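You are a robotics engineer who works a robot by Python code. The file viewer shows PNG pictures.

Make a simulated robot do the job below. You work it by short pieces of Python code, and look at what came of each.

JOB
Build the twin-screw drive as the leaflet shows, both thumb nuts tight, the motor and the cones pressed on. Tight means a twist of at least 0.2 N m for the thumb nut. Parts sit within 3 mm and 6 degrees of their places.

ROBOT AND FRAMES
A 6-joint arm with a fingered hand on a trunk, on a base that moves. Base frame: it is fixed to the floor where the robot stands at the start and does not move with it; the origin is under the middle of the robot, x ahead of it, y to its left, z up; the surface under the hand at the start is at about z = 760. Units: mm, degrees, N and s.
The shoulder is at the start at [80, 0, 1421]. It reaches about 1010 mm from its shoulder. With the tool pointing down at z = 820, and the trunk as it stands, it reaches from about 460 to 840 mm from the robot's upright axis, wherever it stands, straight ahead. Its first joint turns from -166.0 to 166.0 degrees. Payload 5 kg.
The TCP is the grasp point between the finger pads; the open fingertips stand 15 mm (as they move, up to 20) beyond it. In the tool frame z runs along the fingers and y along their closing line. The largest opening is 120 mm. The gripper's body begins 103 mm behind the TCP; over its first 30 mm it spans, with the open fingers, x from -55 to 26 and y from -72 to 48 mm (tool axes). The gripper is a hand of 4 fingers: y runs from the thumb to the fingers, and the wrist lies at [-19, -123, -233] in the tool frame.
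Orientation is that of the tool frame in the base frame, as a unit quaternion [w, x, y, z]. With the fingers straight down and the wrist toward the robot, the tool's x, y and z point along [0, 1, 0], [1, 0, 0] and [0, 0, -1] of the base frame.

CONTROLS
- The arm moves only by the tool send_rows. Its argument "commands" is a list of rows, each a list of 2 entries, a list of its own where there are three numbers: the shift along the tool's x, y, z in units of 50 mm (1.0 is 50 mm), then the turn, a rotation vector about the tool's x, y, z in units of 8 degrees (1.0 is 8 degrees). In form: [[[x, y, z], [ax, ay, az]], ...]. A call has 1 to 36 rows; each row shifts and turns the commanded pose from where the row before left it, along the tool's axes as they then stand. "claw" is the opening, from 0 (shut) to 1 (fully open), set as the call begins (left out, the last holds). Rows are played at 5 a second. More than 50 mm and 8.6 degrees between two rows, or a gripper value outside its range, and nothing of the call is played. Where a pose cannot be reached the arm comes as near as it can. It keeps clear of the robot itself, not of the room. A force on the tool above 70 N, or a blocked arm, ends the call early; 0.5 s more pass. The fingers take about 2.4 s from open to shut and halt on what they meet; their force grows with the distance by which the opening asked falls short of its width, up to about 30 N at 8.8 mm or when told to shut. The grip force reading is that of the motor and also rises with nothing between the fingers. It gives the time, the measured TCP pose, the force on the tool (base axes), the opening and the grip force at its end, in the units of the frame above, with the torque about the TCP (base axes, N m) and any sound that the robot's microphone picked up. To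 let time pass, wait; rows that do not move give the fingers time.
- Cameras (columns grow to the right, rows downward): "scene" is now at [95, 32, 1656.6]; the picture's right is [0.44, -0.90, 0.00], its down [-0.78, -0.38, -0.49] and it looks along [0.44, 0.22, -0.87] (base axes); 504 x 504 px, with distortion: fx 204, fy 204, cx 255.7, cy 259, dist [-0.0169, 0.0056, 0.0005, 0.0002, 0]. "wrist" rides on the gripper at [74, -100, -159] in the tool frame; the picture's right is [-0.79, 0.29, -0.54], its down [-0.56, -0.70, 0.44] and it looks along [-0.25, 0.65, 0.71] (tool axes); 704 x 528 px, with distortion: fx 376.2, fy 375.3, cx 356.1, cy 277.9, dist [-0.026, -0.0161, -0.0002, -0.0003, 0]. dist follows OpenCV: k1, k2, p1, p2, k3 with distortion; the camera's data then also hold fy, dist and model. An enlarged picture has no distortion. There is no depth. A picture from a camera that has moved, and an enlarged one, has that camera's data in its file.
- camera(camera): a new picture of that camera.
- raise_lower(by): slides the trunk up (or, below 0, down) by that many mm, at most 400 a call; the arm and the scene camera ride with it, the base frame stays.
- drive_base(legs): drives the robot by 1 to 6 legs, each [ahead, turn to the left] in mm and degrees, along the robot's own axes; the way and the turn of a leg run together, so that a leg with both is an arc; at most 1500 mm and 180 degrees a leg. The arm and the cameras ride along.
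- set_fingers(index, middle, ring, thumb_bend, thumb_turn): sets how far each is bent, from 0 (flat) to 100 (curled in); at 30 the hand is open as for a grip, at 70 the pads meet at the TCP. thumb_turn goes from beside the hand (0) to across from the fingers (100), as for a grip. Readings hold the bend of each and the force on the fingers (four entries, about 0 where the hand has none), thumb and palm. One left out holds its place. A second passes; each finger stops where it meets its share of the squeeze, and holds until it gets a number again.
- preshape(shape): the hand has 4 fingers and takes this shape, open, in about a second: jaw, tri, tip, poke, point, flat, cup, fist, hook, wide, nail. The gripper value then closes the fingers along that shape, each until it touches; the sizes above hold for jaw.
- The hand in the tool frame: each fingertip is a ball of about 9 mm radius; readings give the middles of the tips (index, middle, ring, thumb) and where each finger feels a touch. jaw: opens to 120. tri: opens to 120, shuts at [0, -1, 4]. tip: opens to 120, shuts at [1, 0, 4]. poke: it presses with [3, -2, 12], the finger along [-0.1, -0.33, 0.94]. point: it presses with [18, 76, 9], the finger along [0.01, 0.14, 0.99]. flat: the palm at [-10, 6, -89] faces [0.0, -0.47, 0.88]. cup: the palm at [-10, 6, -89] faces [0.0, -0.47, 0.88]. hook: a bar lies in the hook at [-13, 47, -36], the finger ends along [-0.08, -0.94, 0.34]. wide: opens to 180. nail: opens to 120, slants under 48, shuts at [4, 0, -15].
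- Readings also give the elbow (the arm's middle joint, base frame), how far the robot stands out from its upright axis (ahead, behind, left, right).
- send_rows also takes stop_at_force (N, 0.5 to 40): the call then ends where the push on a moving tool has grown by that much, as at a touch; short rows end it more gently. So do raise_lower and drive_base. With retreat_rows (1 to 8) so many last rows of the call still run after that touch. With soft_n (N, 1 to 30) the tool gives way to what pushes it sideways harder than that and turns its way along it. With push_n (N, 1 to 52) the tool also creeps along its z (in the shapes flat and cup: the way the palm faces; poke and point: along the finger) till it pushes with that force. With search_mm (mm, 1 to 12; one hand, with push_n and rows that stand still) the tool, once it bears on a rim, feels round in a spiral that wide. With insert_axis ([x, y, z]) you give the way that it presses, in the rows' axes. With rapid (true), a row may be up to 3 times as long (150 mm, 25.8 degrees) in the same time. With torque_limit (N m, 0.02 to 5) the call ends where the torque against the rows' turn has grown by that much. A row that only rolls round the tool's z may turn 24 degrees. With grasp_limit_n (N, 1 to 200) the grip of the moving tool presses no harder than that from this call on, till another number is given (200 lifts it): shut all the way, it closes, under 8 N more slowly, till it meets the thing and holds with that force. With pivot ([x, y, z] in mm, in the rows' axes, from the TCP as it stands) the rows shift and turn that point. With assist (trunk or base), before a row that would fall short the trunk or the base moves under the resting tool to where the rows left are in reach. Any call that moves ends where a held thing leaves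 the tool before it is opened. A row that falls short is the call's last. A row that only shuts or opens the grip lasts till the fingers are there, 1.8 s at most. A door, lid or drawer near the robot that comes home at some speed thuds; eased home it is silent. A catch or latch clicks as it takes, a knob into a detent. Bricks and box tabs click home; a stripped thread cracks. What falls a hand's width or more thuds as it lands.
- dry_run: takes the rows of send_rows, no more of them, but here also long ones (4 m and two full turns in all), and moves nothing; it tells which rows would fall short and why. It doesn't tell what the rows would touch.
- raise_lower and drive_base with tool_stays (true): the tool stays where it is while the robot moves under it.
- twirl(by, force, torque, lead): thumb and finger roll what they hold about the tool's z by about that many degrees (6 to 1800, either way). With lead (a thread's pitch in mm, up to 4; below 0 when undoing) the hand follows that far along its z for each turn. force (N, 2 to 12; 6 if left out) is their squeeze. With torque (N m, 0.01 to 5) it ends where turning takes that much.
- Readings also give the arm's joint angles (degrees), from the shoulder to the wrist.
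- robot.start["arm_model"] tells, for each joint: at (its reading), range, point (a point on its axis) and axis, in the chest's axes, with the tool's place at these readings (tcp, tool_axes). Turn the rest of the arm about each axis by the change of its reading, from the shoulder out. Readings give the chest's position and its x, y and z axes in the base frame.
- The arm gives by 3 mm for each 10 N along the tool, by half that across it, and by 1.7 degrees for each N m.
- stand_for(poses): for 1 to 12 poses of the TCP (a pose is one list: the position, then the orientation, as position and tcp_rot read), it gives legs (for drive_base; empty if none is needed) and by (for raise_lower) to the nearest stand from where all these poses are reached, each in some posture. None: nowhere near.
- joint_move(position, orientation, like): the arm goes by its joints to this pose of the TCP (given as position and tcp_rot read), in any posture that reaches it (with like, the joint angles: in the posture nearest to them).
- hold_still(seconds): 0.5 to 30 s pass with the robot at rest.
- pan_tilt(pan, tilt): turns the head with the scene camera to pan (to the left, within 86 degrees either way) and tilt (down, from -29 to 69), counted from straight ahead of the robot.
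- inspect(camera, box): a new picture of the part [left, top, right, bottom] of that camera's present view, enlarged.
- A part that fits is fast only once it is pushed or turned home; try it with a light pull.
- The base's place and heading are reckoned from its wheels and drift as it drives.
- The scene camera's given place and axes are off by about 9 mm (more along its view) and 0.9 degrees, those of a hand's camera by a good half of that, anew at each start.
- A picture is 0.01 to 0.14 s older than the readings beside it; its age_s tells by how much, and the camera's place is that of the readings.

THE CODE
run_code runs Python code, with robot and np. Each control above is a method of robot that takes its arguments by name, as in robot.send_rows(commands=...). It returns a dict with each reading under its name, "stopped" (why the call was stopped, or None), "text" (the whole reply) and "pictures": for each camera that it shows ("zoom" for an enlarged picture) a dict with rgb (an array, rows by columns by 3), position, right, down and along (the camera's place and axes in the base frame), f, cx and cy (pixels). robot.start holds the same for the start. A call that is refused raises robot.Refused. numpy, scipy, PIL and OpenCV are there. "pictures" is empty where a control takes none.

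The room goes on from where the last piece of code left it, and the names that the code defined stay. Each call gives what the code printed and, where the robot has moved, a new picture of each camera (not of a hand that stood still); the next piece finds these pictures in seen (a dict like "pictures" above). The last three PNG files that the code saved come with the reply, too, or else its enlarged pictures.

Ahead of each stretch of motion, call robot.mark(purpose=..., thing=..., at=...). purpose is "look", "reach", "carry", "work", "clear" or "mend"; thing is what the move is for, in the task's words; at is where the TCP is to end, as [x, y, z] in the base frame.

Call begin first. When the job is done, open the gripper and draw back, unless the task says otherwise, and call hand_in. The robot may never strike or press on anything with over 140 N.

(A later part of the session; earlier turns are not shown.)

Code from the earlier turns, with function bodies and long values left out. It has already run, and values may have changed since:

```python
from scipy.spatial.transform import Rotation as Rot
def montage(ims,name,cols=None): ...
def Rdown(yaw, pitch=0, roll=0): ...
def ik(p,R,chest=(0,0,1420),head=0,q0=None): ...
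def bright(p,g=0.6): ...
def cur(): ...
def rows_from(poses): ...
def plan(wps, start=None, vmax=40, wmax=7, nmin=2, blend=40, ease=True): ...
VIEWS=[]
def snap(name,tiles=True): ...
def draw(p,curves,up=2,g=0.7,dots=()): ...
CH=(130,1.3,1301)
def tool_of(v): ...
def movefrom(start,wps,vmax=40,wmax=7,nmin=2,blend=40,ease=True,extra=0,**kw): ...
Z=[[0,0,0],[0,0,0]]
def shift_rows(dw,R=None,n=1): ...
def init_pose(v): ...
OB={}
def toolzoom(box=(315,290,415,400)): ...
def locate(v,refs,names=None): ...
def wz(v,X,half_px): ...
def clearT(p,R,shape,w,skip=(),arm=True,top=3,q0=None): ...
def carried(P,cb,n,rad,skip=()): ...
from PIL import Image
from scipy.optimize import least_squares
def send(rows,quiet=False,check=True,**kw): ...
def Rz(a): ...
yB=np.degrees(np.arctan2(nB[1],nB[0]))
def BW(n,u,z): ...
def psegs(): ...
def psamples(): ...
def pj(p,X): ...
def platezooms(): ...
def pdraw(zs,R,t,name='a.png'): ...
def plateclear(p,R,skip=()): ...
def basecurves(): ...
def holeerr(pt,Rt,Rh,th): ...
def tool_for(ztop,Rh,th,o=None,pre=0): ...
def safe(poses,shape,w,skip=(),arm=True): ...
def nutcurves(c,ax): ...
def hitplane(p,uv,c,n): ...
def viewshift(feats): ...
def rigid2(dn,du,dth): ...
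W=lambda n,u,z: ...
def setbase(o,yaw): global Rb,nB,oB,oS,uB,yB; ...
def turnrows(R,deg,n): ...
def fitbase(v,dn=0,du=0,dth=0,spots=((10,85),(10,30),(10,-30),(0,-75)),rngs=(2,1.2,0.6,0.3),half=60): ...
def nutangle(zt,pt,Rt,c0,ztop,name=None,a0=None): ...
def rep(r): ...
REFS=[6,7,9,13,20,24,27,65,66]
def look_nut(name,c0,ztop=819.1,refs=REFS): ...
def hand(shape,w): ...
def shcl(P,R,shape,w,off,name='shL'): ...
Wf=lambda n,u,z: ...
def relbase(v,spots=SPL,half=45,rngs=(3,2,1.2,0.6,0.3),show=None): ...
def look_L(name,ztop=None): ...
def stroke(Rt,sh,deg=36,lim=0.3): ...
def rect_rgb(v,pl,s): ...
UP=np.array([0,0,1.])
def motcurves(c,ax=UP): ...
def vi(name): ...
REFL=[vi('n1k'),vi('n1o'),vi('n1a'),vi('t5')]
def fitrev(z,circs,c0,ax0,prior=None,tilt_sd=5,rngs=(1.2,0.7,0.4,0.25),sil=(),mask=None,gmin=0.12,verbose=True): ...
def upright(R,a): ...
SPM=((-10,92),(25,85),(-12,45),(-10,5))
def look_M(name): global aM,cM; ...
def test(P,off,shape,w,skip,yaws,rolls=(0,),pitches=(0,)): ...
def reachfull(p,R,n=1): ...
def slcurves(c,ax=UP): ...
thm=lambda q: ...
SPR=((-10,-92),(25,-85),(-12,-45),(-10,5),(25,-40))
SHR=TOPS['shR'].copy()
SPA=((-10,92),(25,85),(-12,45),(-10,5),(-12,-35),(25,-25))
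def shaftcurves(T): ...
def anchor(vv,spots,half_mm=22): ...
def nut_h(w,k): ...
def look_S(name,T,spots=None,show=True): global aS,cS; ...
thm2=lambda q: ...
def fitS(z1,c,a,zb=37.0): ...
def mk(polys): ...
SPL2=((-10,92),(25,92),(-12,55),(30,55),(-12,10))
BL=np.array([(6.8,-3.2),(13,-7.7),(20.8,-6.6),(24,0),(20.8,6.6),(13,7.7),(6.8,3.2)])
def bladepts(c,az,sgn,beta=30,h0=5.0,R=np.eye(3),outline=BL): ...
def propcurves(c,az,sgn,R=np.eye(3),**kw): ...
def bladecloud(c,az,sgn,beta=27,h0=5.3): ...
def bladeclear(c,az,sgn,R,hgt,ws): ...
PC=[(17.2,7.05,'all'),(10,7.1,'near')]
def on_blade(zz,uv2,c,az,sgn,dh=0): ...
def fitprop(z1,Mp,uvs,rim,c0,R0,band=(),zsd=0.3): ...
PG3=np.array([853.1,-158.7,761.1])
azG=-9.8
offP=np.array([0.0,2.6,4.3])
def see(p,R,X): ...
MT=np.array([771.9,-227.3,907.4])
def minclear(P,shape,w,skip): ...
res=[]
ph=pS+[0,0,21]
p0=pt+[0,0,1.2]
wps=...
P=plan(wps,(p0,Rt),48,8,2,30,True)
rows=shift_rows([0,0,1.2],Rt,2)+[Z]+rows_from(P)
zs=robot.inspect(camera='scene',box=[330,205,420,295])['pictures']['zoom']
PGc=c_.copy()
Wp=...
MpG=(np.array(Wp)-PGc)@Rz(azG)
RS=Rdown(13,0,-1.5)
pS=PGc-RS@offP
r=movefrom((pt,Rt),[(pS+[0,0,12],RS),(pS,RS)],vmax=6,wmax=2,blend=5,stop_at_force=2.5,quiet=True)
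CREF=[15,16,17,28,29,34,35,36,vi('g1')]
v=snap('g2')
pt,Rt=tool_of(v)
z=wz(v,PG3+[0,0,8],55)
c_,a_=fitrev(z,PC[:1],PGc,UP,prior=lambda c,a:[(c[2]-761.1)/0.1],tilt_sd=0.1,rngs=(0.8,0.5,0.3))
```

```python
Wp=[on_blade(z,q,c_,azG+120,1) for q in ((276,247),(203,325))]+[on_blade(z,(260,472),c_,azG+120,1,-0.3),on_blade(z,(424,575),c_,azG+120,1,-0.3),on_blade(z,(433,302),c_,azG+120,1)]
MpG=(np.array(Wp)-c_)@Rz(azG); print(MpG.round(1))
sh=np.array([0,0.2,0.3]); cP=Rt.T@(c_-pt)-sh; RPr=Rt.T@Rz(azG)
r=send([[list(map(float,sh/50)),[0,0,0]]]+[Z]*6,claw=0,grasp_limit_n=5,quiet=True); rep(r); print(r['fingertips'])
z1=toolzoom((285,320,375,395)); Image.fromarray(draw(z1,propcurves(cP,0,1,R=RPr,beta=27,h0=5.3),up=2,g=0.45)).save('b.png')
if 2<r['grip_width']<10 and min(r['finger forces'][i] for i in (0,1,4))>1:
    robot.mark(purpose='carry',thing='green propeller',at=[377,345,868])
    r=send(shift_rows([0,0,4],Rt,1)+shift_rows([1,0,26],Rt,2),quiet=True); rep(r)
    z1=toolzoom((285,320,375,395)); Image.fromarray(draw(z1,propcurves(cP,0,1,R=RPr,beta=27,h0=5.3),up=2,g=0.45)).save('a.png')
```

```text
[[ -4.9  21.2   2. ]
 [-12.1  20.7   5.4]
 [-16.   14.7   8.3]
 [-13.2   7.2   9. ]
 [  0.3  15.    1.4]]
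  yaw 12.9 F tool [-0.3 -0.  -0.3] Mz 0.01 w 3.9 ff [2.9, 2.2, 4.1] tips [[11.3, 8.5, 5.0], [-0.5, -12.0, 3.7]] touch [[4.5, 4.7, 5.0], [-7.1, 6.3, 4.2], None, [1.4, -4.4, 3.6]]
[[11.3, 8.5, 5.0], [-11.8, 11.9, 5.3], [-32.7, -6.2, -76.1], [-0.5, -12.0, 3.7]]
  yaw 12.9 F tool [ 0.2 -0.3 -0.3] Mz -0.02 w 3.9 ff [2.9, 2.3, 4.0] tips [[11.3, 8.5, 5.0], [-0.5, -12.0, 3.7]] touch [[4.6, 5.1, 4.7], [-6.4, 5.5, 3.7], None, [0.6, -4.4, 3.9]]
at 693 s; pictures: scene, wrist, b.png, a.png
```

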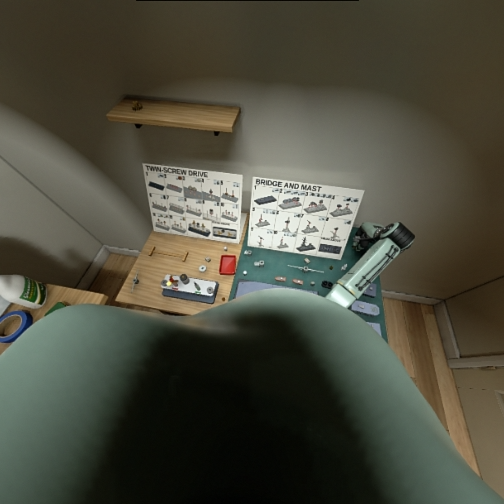

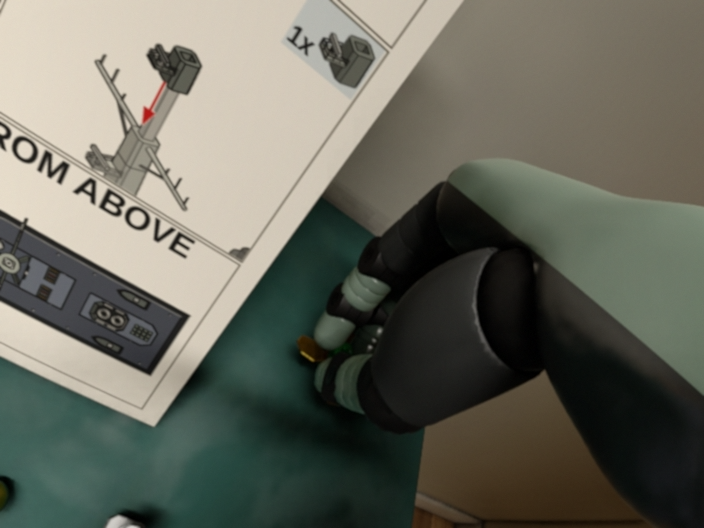

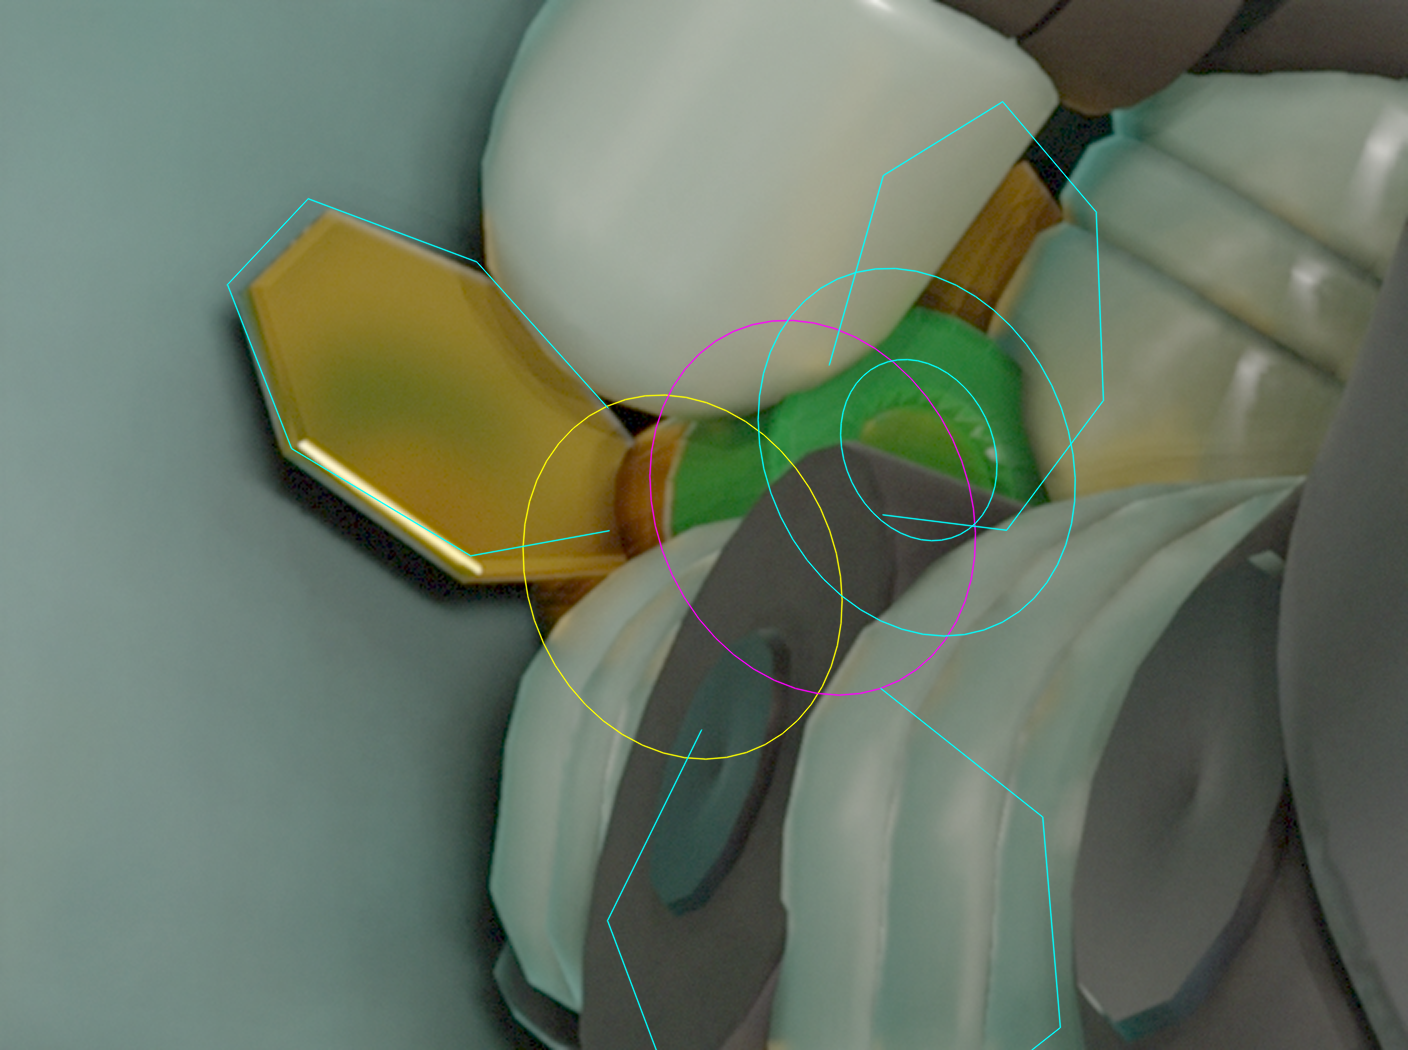

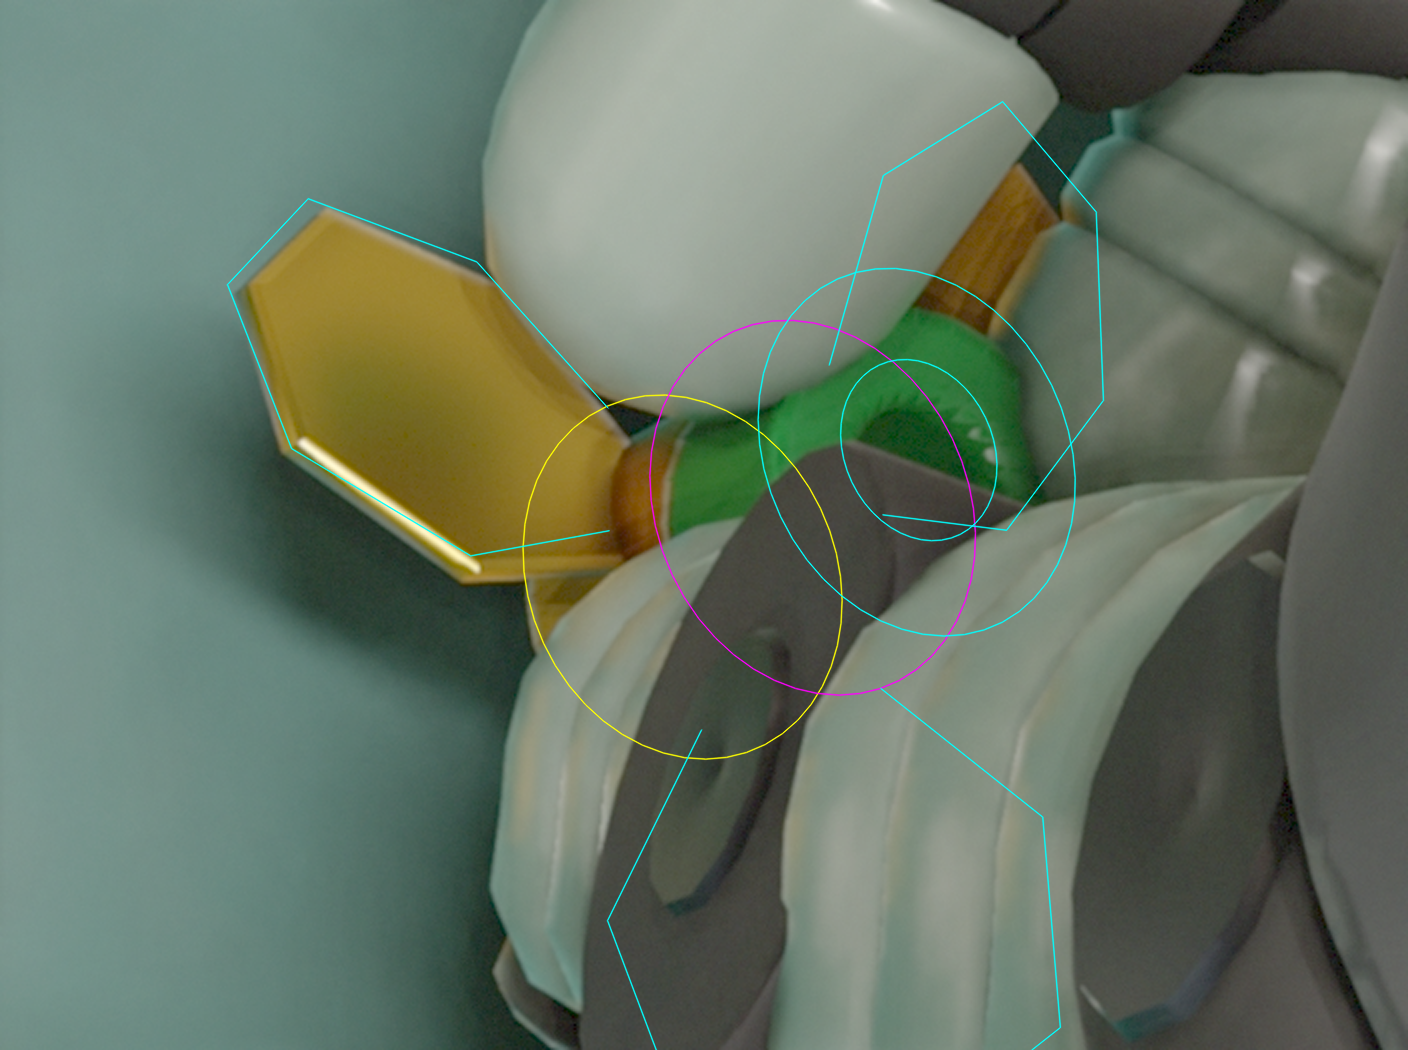

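```python
MpG2=np.vstack([MpG[:4],[23.9,0,5.3]])
cP1,RP1=fitprop(z1,MpG2,[(326,210),(245,291),(303,443),(477,569),(1018,167)],[(925,309),(965,320),(995,340),(768,450)],cP+[-0.5,-1.2,0],RPr,band=[(667,490),(675,445),(668,530)])
Image.fromarray(draw(z1,propcurves(cP1,0,1,R=RP1,beta=27,h0=5.3),up=1,g=0.45)).save('a.png')
OB.pop('propG',None); OB.pop('propGb',None)
vq=snap('g3'); locate(vq,CREF,names=('leaf2','green')); pt,Rt=tool_of(vq); print(pt)
Rw=Rz(yB-90+120); RP=Rw@RP1.T; print('place yaw',np.degrees(np.arctan2(RP[1,1],RP[0,1])),RP[:,2])
pH=SHR+[0,0,8]-RP@cP1
wps=[(np.array([838,-169,862.]),Rt),(np.array([720,-125,885.]),Rdown(16,0,-1)),(np.array([590,130,895.]),Rdown(40,0)),(np.array([450,320,908.]),Rz(-5)@RP),(pH,RP)]
P=plan(wps,(pt,Rt),42,8,2,40,True); print(len(P),minclear(P[1:-3],'tri',5,()))
print(carried(P,cP1,RP1[:,2],24)); print(robot.dry_run(commands=rows_from(P))['text'].split('\n')[0]); print(ik(pH,RP,CH)[0].round(1))
```

```text
prop [ 2.15  3.21 21.36] d rot [-2.1 10.2 -3.8] rms 4.21
reg n 74 inl 72 med 0.02 [-1.83 -0.56  0.39  0.2  -0.2   0.06]
[ 851.23 -159.38  811.7 ]
place yaw 65.85231039312767 [ 0.17 -0.11 -0.98]
22 (33.1, 'leaf0', 0)
[(45.6, 'leaf0'), (41.7, 'leaf0'), (37.1, 'leaf0'), (29.2, 'leaf0'), (41.7, 'leaf0'), (53.5, 'spiret'), (63.8, 'spiret'), (76.5, 'yard2'), (76.0, 'yard2'), (77.4, 'yard2'), (78.9, 'yard2'), (80.8, 'yard2'), (90.6, 'yard2'), (85.2, 'tower1'), (85.4, 'bdeck'), (84.8, 'bdeck'), (86.1, 'bdeck'), (80.7, 'top'), (53.9, 'shR'), (16.7, 'shR'), (10.7, 'shR'), (22.1, 'shR')]
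every row is in reach
[ -69.6   -1.     0.   143.9  -11.9 -107.4   -7.4]
at 693 s; pictures: scene, wrist, a.png
```

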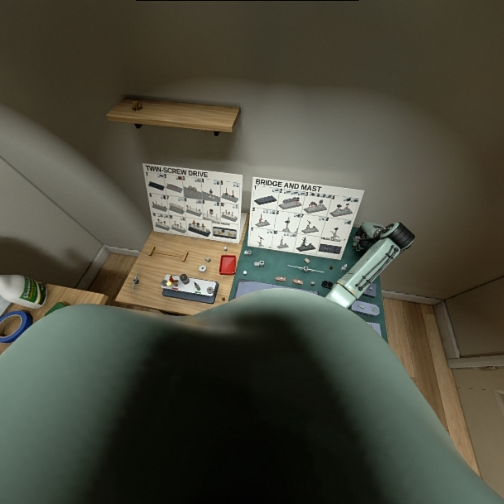

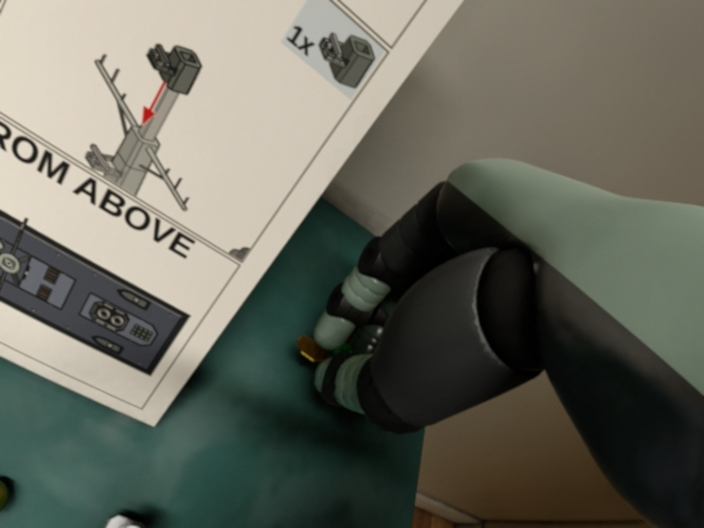

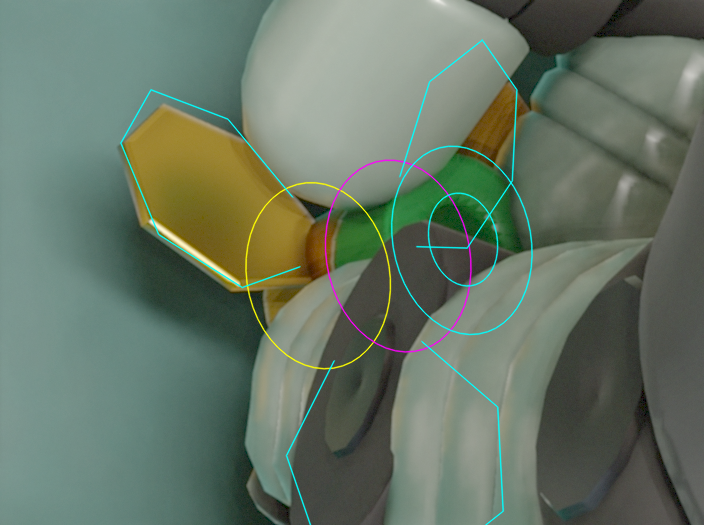

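```python
def fitprop(z1,Mp,uvs,rim,c0,R0,band=(),lines=(),foot=(),zsd=0.3):
    cv=lambda L:[((u+.5)/2-.5,(w+.5)/2-.5) for u,w in L]
    uvs=np.array(cv(uvs)); rim,band,foot=cv(rim),cv(band),cv(foot)
    def f(x):
        R=Rot.from_rotvec(np.radians(x[3:])).as_matrix()@R0; c=c0+x[:3]; uv,dep=pj(z1,Mp@R.T+c); ax=R[:,2]
        o=[((uv-uvs)*dep[:,None]/z1['f']).ravel()/0.12]
        for L,hh,rr,sd in ((rim,17.2,7.05,0.1),(band,10,7.2,0.15),(foot,0.2,7.0,0.15)):
            o.append([(np.linalg.norm(hitplane(z1,q,c+hh*ax,ax)-c-hh*ax)-rr)/sd for q in L])
        for A,B_,qs in lines:
            (a,b),dp=pj(z1,np.array([A,B_])@R.T+c); t=(b-a)/np.linalg.norm(b-a)
            o.append([((q[0]-a[0])*t[1]-(q[1]-a[1])*t[0])*dp[0]/z1['f']/0.15 for q in cv(qs)])
        return np.r_[np.concatenate(o),((c+16*ax)[2]-(c0+16*R0[:,2])[2])/zsd,x[3:]/6]
    s=least_squares(f,np.zeros(6)); R=Rot.from_rotvec(np.radians(s.x[3:])).as_matrix()@R0; sd=np.sqrt(np.diag(np.linalg.inv(s.jac.T@s.jac)))
    print('prop',(c0+s.x[:3]).round(2),'d rot',s.x[3:].round(1),'rms',np.sqrt(np.mean(s.fun**2)).round(2),'sd',sd.round(2)); return c0+s.x[:3],R
E0=((23.9,0,5.3),(20.8,-6.6,1.95))
cP1,RP1=fitprop(z1,MpG[:4],[(326,210),(245,291),(303,443),(477,569)],[(925,309),(965,320),(995,340)],cP+[-0.5,-1.2,0],RPr,band=[(667,490),(675,445),(668,530)],lines=[E0+([(1018,167),(1060,222)],)],foot=[(526,590),(535,645)])
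Image.fromarray(draw(z1,propcurves(cP1,0,1,R=RP1,beta=27,h0=5.3),up=2,g=0.45)).save('a.png')
RP=Rw@RP1.T; print('place yaw',np.degrees(np.arctan2(RP[1,1],RP[0,1])),RP[:,2])
pH=SHR+[0,0,8]-RP@cP1
wps=[(np.array([838,-169,862.]),Rt),(np.array([720,-125,885.]),Rdown(16,0,-1)),(np.array([590,130,895.]),Rdown(40,0)),(np.array([450,320,908.]),Rz(-5)@RP),(pH,RP)]
P=plan(wps,(pt,Rt),42,8,2,40,True); print(len(P),minclear(P[1:-3],'tri',5,()))
print(robot.dry_run(commands=rows_from(P))['text'].split('\n')[0]); print(ik(pH,RP,CH)[0].round(1))
```

```text
prop [ 0.72  1.   20.64] d rot [5.2 5.2 1. ] rms 2.9 sd [0.14 0.24 0.29 0.58 0.42 0.34]
place yaw 71.22214051190647 [ 0.13  0.04 -0.99]
22 (33.1, 'leaf0', 0)
every row is in reach
[-61.8  -6.8   0.  146.4   1.2 -97.3 -10.7]
at 693 s; pictures: scene, wrist, a.png
```

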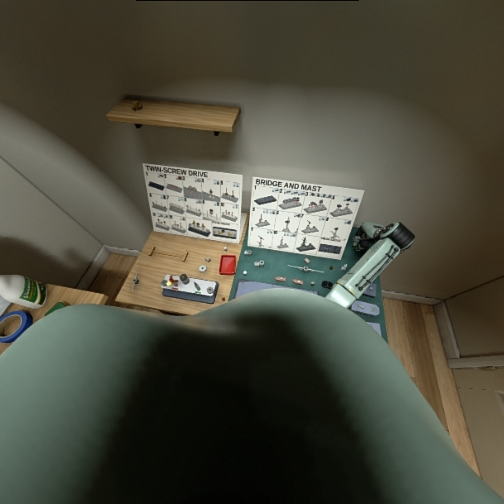

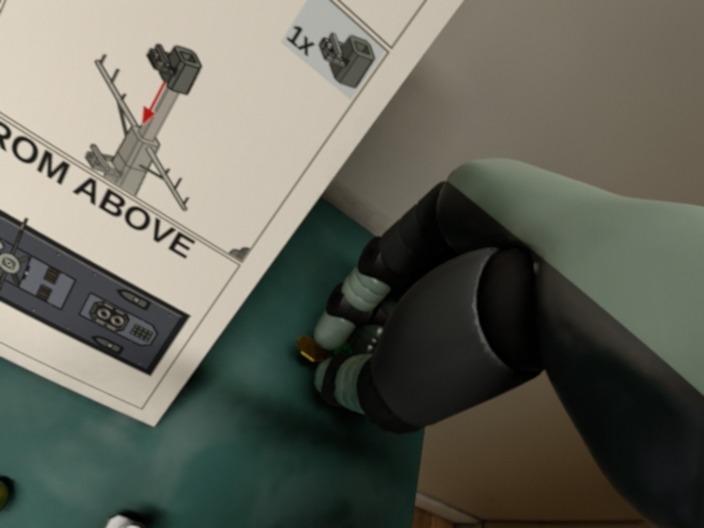

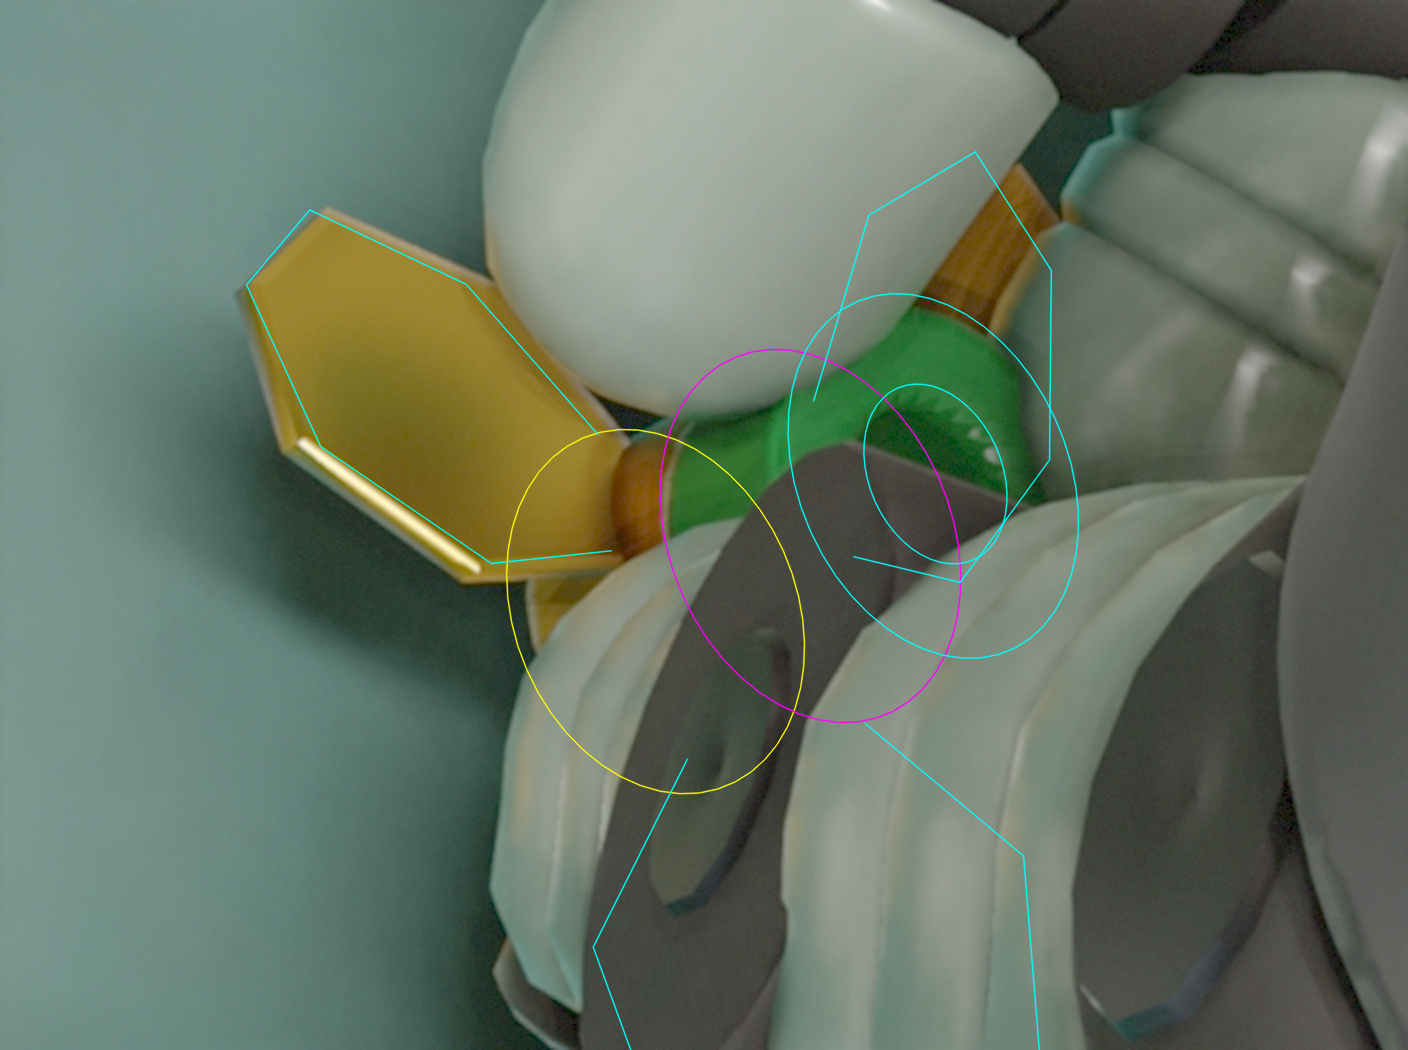

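```python
B4=[(326,210),(245,291),(303,443),(477,569)]; RIM=[(925,309),(965,320),(995,340),(768,450)]; BAND=[(667,490),(675,445),(668,530)]; FOOT=[(526,590),(535,645)]; LN=[E0+([(1018,167),(1060,222)],)]
c00=cP+[-0.5,-1.2,0]
a=fitprop(z1,MpG[:4],B4,RIM,c00,RPr)
b=fitprop(z1,MpG[:4],B4,RIM,c00,RPr,band=BAND)
c=fitprop(z1,MpG[:4],B4,RIM,c00,RPr,band=BAND,foot=FOOT)
d=fitprop(z1,MpG[:4],B4,RIM,c00,RPr,lines=LN)
Image.fromarray(draw(z1,propcurves(b[0],0,1,R=b[1],beta=27,h0=5.3),up=2,g=0.45)).save('a.png')
```

```text
prop [-0.29  1.58 20.47] d rot [1.5 1.  3.1] rms 0.66 sd [0.18 0.26 0.29 0.68 0.56 0.41]
prop [-0.35  1.57 20.43] d rot [1.5 0.9 3.2] rms 0.68 sd [0.17 0.26 0.28 0.68 0.55 0.4 ]
prop [-0.01  1.29 20.36] d rot [2.3 1.9 3. ] rms 1.01 sd [0.14 0.24 0.28 0.63 0.47 0.39]
prop [ 0.88  1.31 20.97] d rot [4.3 5.  0.9] rms 3.22 sd [0.15 0.25 0.28 0.59 0.43 0.34]
at 693 s; pictures: a.png
```

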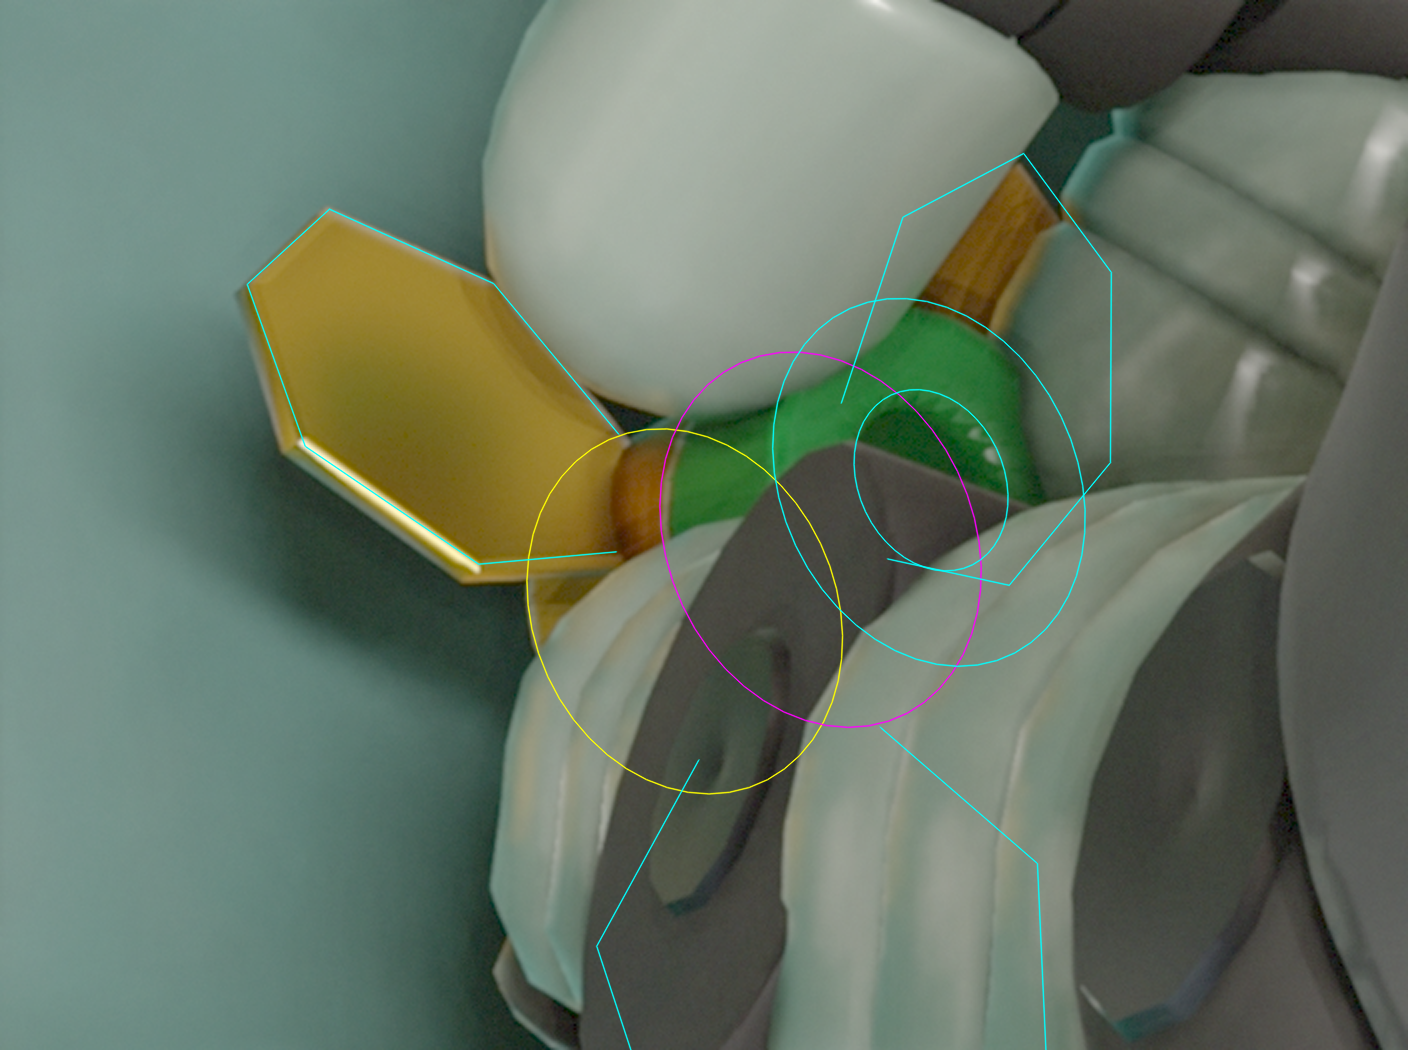

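```python
print(pj(z1,np.array(E0)@b[1].T+b[0])[0]*2, [ (pj(z1,P_[3:5])[0]*2).round(0) for P_ in bladepts(b[0],0,1,27,5.3,R=b[1])])
print(BL)
cP1=0.5*(b[0]+c[0]); RP1=Rot.from_matrix(np.array([b[1],c[1]])).mean().as_matrix()
del a,b,c,d
RP=Rw@RP1.T; print('place yaw',np.degrees(np.arctan2(RP[1,1],RP[0,1])),RP[:,2])
pH=SHR+[0,0,8]-RP@cP1
wps=[(np.array([838,-169,862.]),Rt),(np.array([720,-125,885.]),Rdown(16,0,-1)),(np.array([590,130,895.]),Rdown(40,0)),(np.array([450,320,908.]),Rz(-5)@RP),(pH,RP)]
P=plan(wps,(pt,Rt),42,8,2,40,True); print(len(P),minclear(P[1:-3],'tri',5,()))
print(robot.dry_run(commands=rows_from(P))['text'].split('\n')[0]); print(ik(pH,RP,CH)[0].round(1))
```

```text
[[1108.93  272.51]
 [1109.61  461.55]] [array([[1110.,  271.],
       [1023.,  152.]]), array([[246., 283.],
       [304., 445.]]), array([[ 872., 1199.],
       [1046., 1074.]])]
[[ 6.8 -3.2]
 [13.  -7.7]
 [20.8 -6.6]
 [24.   0. ]
 [20.8  6.6]
 [13.   7.7]
 [ 6.8  3.2]]
place yaw 72.97940383389037 [ 0.05  0.01 -1.  ]
22 (33.1, 'leaf0', 0)
every row is in reach
[ -57.9   -3.3    0.   144.7    7.5 -103.2  -11.7]
at 693 s; pictures: scene, wrist
```

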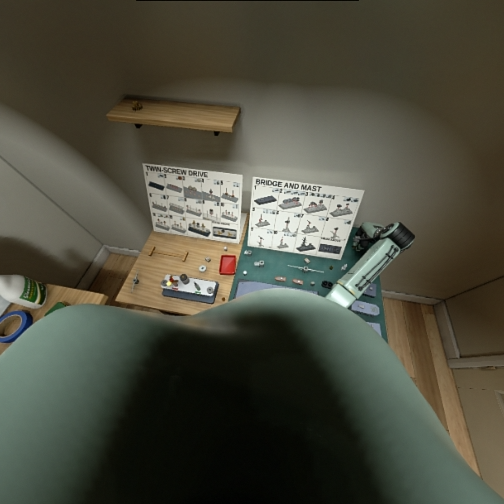

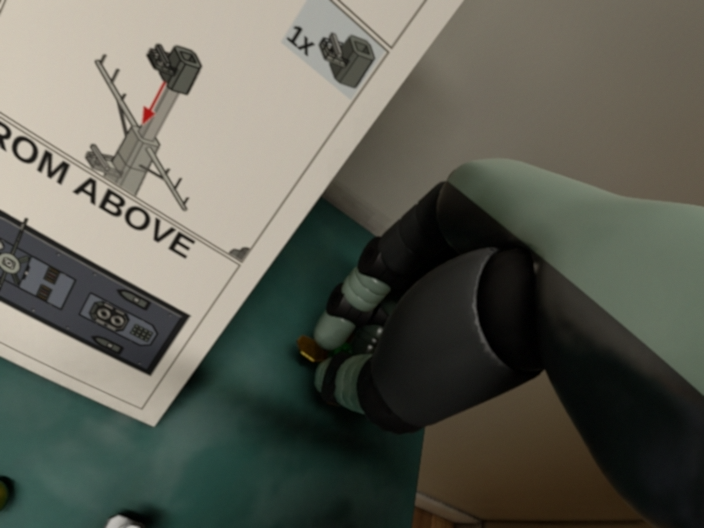

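```python
import inspect as _i
print(pt, Rt, pH, RP)
print(cP1, RP1)
for w in wps: print(np.round(w[0],1))
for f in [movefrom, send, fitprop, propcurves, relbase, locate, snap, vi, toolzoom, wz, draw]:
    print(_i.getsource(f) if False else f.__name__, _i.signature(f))
print(cur())
```

```text
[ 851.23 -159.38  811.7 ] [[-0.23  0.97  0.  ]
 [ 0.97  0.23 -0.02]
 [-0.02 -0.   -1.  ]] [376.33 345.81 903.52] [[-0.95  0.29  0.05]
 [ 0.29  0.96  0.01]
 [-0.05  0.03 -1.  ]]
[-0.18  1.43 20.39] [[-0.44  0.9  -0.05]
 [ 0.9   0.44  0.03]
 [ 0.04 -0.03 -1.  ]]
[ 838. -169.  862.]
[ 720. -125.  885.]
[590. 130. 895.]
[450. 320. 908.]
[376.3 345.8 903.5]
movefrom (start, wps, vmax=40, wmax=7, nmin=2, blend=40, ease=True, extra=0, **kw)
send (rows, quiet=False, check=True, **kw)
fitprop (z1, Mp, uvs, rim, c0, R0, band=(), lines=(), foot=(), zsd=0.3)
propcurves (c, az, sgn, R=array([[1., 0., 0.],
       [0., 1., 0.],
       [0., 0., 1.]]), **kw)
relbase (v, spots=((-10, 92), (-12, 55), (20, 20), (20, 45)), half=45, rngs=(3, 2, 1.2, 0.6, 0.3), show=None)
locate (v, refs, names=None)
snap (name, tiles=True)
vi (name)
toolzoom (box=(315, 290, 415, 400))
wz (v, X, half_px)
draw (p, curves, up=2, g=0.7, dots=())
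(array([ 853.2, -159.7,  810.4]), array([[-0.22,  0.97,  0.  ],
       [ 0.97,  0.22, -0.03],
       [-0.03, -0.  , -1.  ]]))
at 693 s; pictures: none, as the robot has not moved
```

```python
wps[-1]=(wps[-1][0]+np.array([0,0,1.5]),wps[-1][1])
r=movefrom((pt,Rt),wps,vmax=42,wmax=8,blend=40,quiet=True)
rep(r)
snap('g2')
v=vi('g2')
print(cur())
```

```text
yaw 73.1 F tool [ 0.8 -0.1  0.2] Mz -0.01 w 4.9 ff [2.3, 2.6, 3.5] tips [[12.0, 8.3, 4.9], [1.6, -11.7, 2.6]] touch [[5.0, 4.1, 4.6], [-6.9, 6.2, 3.5], None, [0.6, -5.1, 3.1]]
(array([377.5, 347.6, 901.7]), array([[-0.96,  0.29,  0.06],
       [ 0.29,  0.96,  0.01],
       [-0.05,  0.02, -1.  ]]))
at 697 s; pictures: scene, wrist, 3281_zoom.png, 3282_zoom.png, 3283_zoom.png
```

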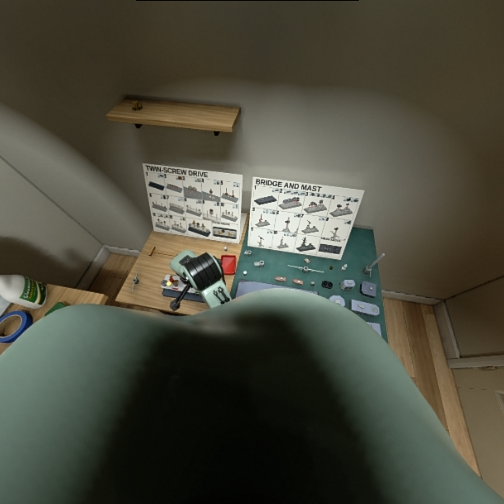

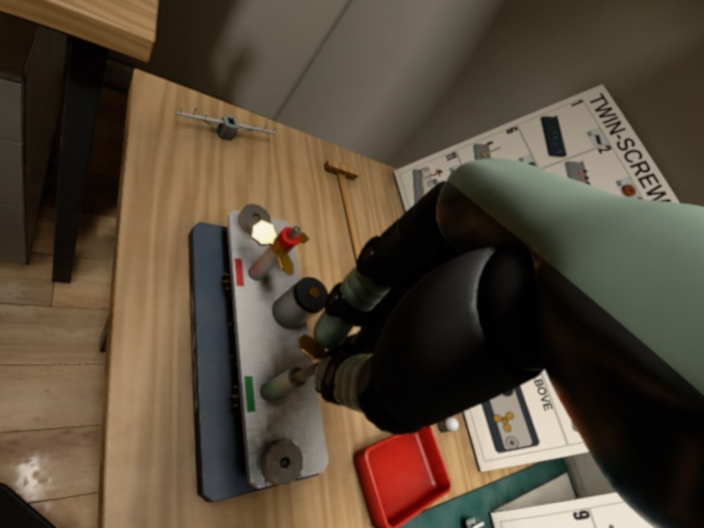

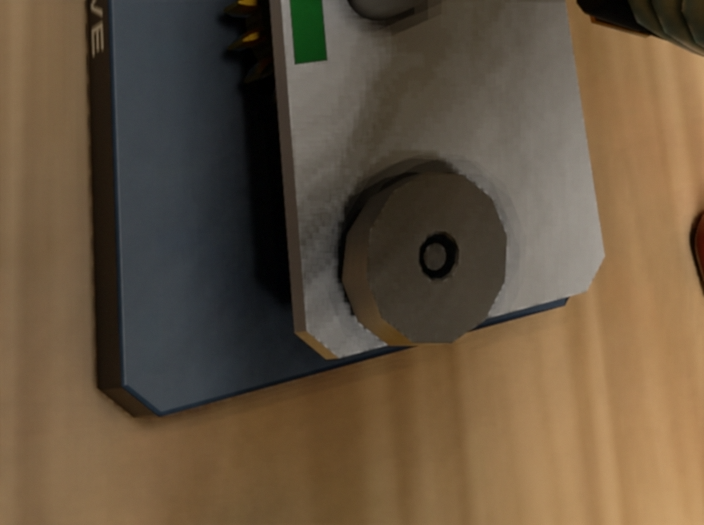

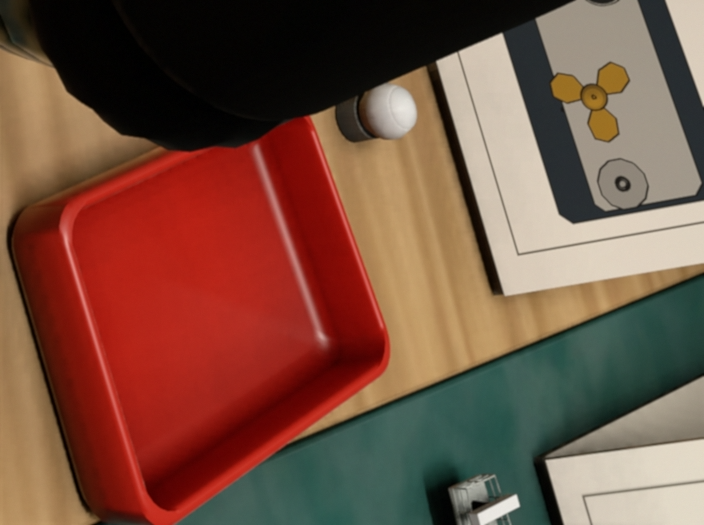

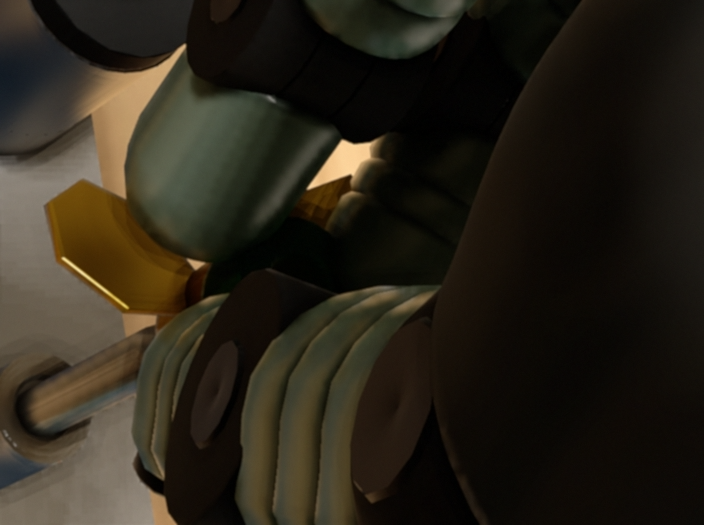

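```python
res=locate(v,REFS+REFL[:2]+[vi('m4')])
print(type(res), res if not isinstance(res,dict) else list(res.keys()))
print(type(v), list(v.keys()) if isinstance(v,dict) else None)
print(tool_of(v))
```

```text
Traceback (most recent call last):
  File "code372", line 1, in <module>
    res=locate(v,REFS+REFL[:2]+[vi('m4')])
  File "code57", line 3, in locate
    init_pose(v); v['pose']=register(v['tiles'],v['pose'],refs,names=names or ('leaf1','wood'),sr=14,wrist=True,cmin=0.85,prior=(1.5,0.2)); return tool_of(v)
    ~~~~~~~~~^^^
  File "code31", line 3, in init_pose
    pt,Rt=toolpose_cam(v['w']); pt=pt+Rt@CAL['g'][8:11]; pt=0.6*pt+0.4*np.array(v['r']['position']); v['pose']=(pt+Rt@CAL['P'],Rt@CAL['R'])
                       ~^^^^^
TypeError: 'int' object is not subscriptable
at 697 s; pictures: none, as the robot has not moved
```

```python
print(vi('g2'), REFS, REFL, vi('m4'))
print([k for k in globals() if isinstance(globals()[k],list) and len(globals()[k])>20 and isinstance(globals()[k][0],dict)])
import dis
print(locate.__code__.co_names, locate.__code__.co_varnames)
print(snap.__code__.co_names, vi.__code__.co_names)
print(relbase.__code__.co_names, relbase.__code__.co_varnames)
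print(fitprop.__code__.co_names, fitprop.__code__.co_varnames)
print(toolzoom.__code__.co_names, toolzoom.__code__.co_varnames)
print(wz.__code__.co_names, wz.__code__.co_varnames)
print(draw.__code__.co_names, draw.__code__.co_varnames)
```

```text
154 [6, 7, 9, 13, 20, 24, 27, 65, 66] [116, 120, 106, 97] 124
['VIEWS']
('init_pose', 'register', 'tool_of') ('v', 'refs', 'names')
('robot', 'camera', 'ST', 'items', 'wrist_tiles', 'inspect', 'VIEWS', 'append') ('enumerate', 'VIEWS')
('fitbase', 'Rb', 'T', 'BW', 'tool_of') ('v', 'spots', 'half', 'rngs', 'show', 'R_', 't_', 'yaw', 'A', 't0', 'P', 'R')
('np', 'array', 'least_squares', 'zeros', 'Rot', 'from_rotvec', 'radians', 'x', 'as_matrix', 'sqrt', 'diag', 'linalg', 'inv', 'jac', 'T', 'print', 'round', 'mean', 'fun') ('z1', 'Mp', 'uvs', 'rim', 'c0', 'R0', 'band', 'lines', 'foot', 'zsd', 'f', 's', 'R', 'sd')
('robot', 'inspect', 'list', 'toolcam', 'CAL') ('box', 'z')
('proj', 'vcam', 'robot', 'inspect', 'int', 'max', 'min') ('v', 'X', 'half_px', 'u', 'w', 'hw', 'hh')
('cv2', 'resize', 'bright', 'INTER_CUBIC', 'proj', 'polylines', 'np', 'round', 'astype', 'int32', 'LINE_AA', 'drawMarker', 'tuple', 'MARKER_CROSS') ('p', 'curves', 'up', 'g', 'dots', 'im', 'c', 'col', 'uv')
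at 697 s; pictures: none, as the robot has not moved
```

```python
v=VIEWS[vi('g2')]
pl,Rl=locate(v,REFS+REFL[:2]+[vi('m4')])
print(pl,Rl)
import copy
pose_l=v['pose']
try:
    out=relbase(v,SPA)
    print(out)
except Exception as e: print('relbase',e)
print('SPA',SPA,'SPR',SPR,'SPM',SPM,'SPL2',SPL2)
print('prop bottom', pl+Rl@cP1, 'axis', Rl@RP1[:,2])
z1=toolzoom((280,300,380,400))
im=draw(z1,propcurves(cP1,0,+1,R=RP1))
im0=draw(z1,[])
montage([im0,im],'g2fit.png',cols=1)
```

```text
reg n 58 inl 52 med 0.08 [-0.49 -2.05 -2.03  0.31  0.17  0.03]
[377.4  345.97 900.42] [[-0.95  0.29  0.06]
 [ 0.29  0.96  0.01]
 [-0.05  0.03 -1.  ]]
plate fit n 243 med 0.02 {np.str_('shR'): (6, 0.06), np.str_('b'): (90, 0.02), np.str_('shL'): (6, 0.05), np.str_('postL'): (2, 0.07), np.str_('o'): (139, 0.02)} d rot [2.31 1.55 0.92] d t [ 1.04 -2.31 -1.92]
centre [365.64 388.89 804.58] yaw 17.91 tilt [-0.79  2.67]
(array([373.07, 352.03, 904.17]), array([[-0.95,  0.31,  0.09],
       [ 0.3 ,  0.95, -0.03],
       [-0.09, -0.  , -1.  ]]))
SPA ((-10, 92), (25, 85), (-12, 45), (-10, 5), (-12, -35), (25, -25)) SPR ((-10, -92), (25, -85), (-12, -45), (-10, 5), (25, -40)) SPM ((-10, 92), (25, 85), (-12, 45), (-10, 5)) SPL2 ((-10, 92), (25, 92), (-12, 55), (30, 55), (-12, 10))
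prop bottom [379.21 347.52 880.11] axis [-0.01  0.    1.  ]
at 697 s; pictures: none, as the robot has not moved
```

```python
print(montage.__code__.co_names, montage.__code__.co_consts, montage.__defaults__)
v['pose']=pose_l
from PIL import Image
print(im.shape)
Image.fromarray(im).save('g2fit.png')
Image.fromarray(im0).save('g2raw.png')
```

```text
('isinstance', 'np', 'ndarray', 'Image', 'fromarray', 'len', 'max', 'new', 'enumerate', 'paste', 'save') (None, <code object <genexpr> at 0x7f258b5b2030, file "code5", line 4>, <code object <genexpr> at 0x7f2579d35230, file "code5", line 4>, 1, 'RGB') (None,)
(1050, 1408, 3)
at 697 s; pictures: g2fit.png, g2raw.png
```

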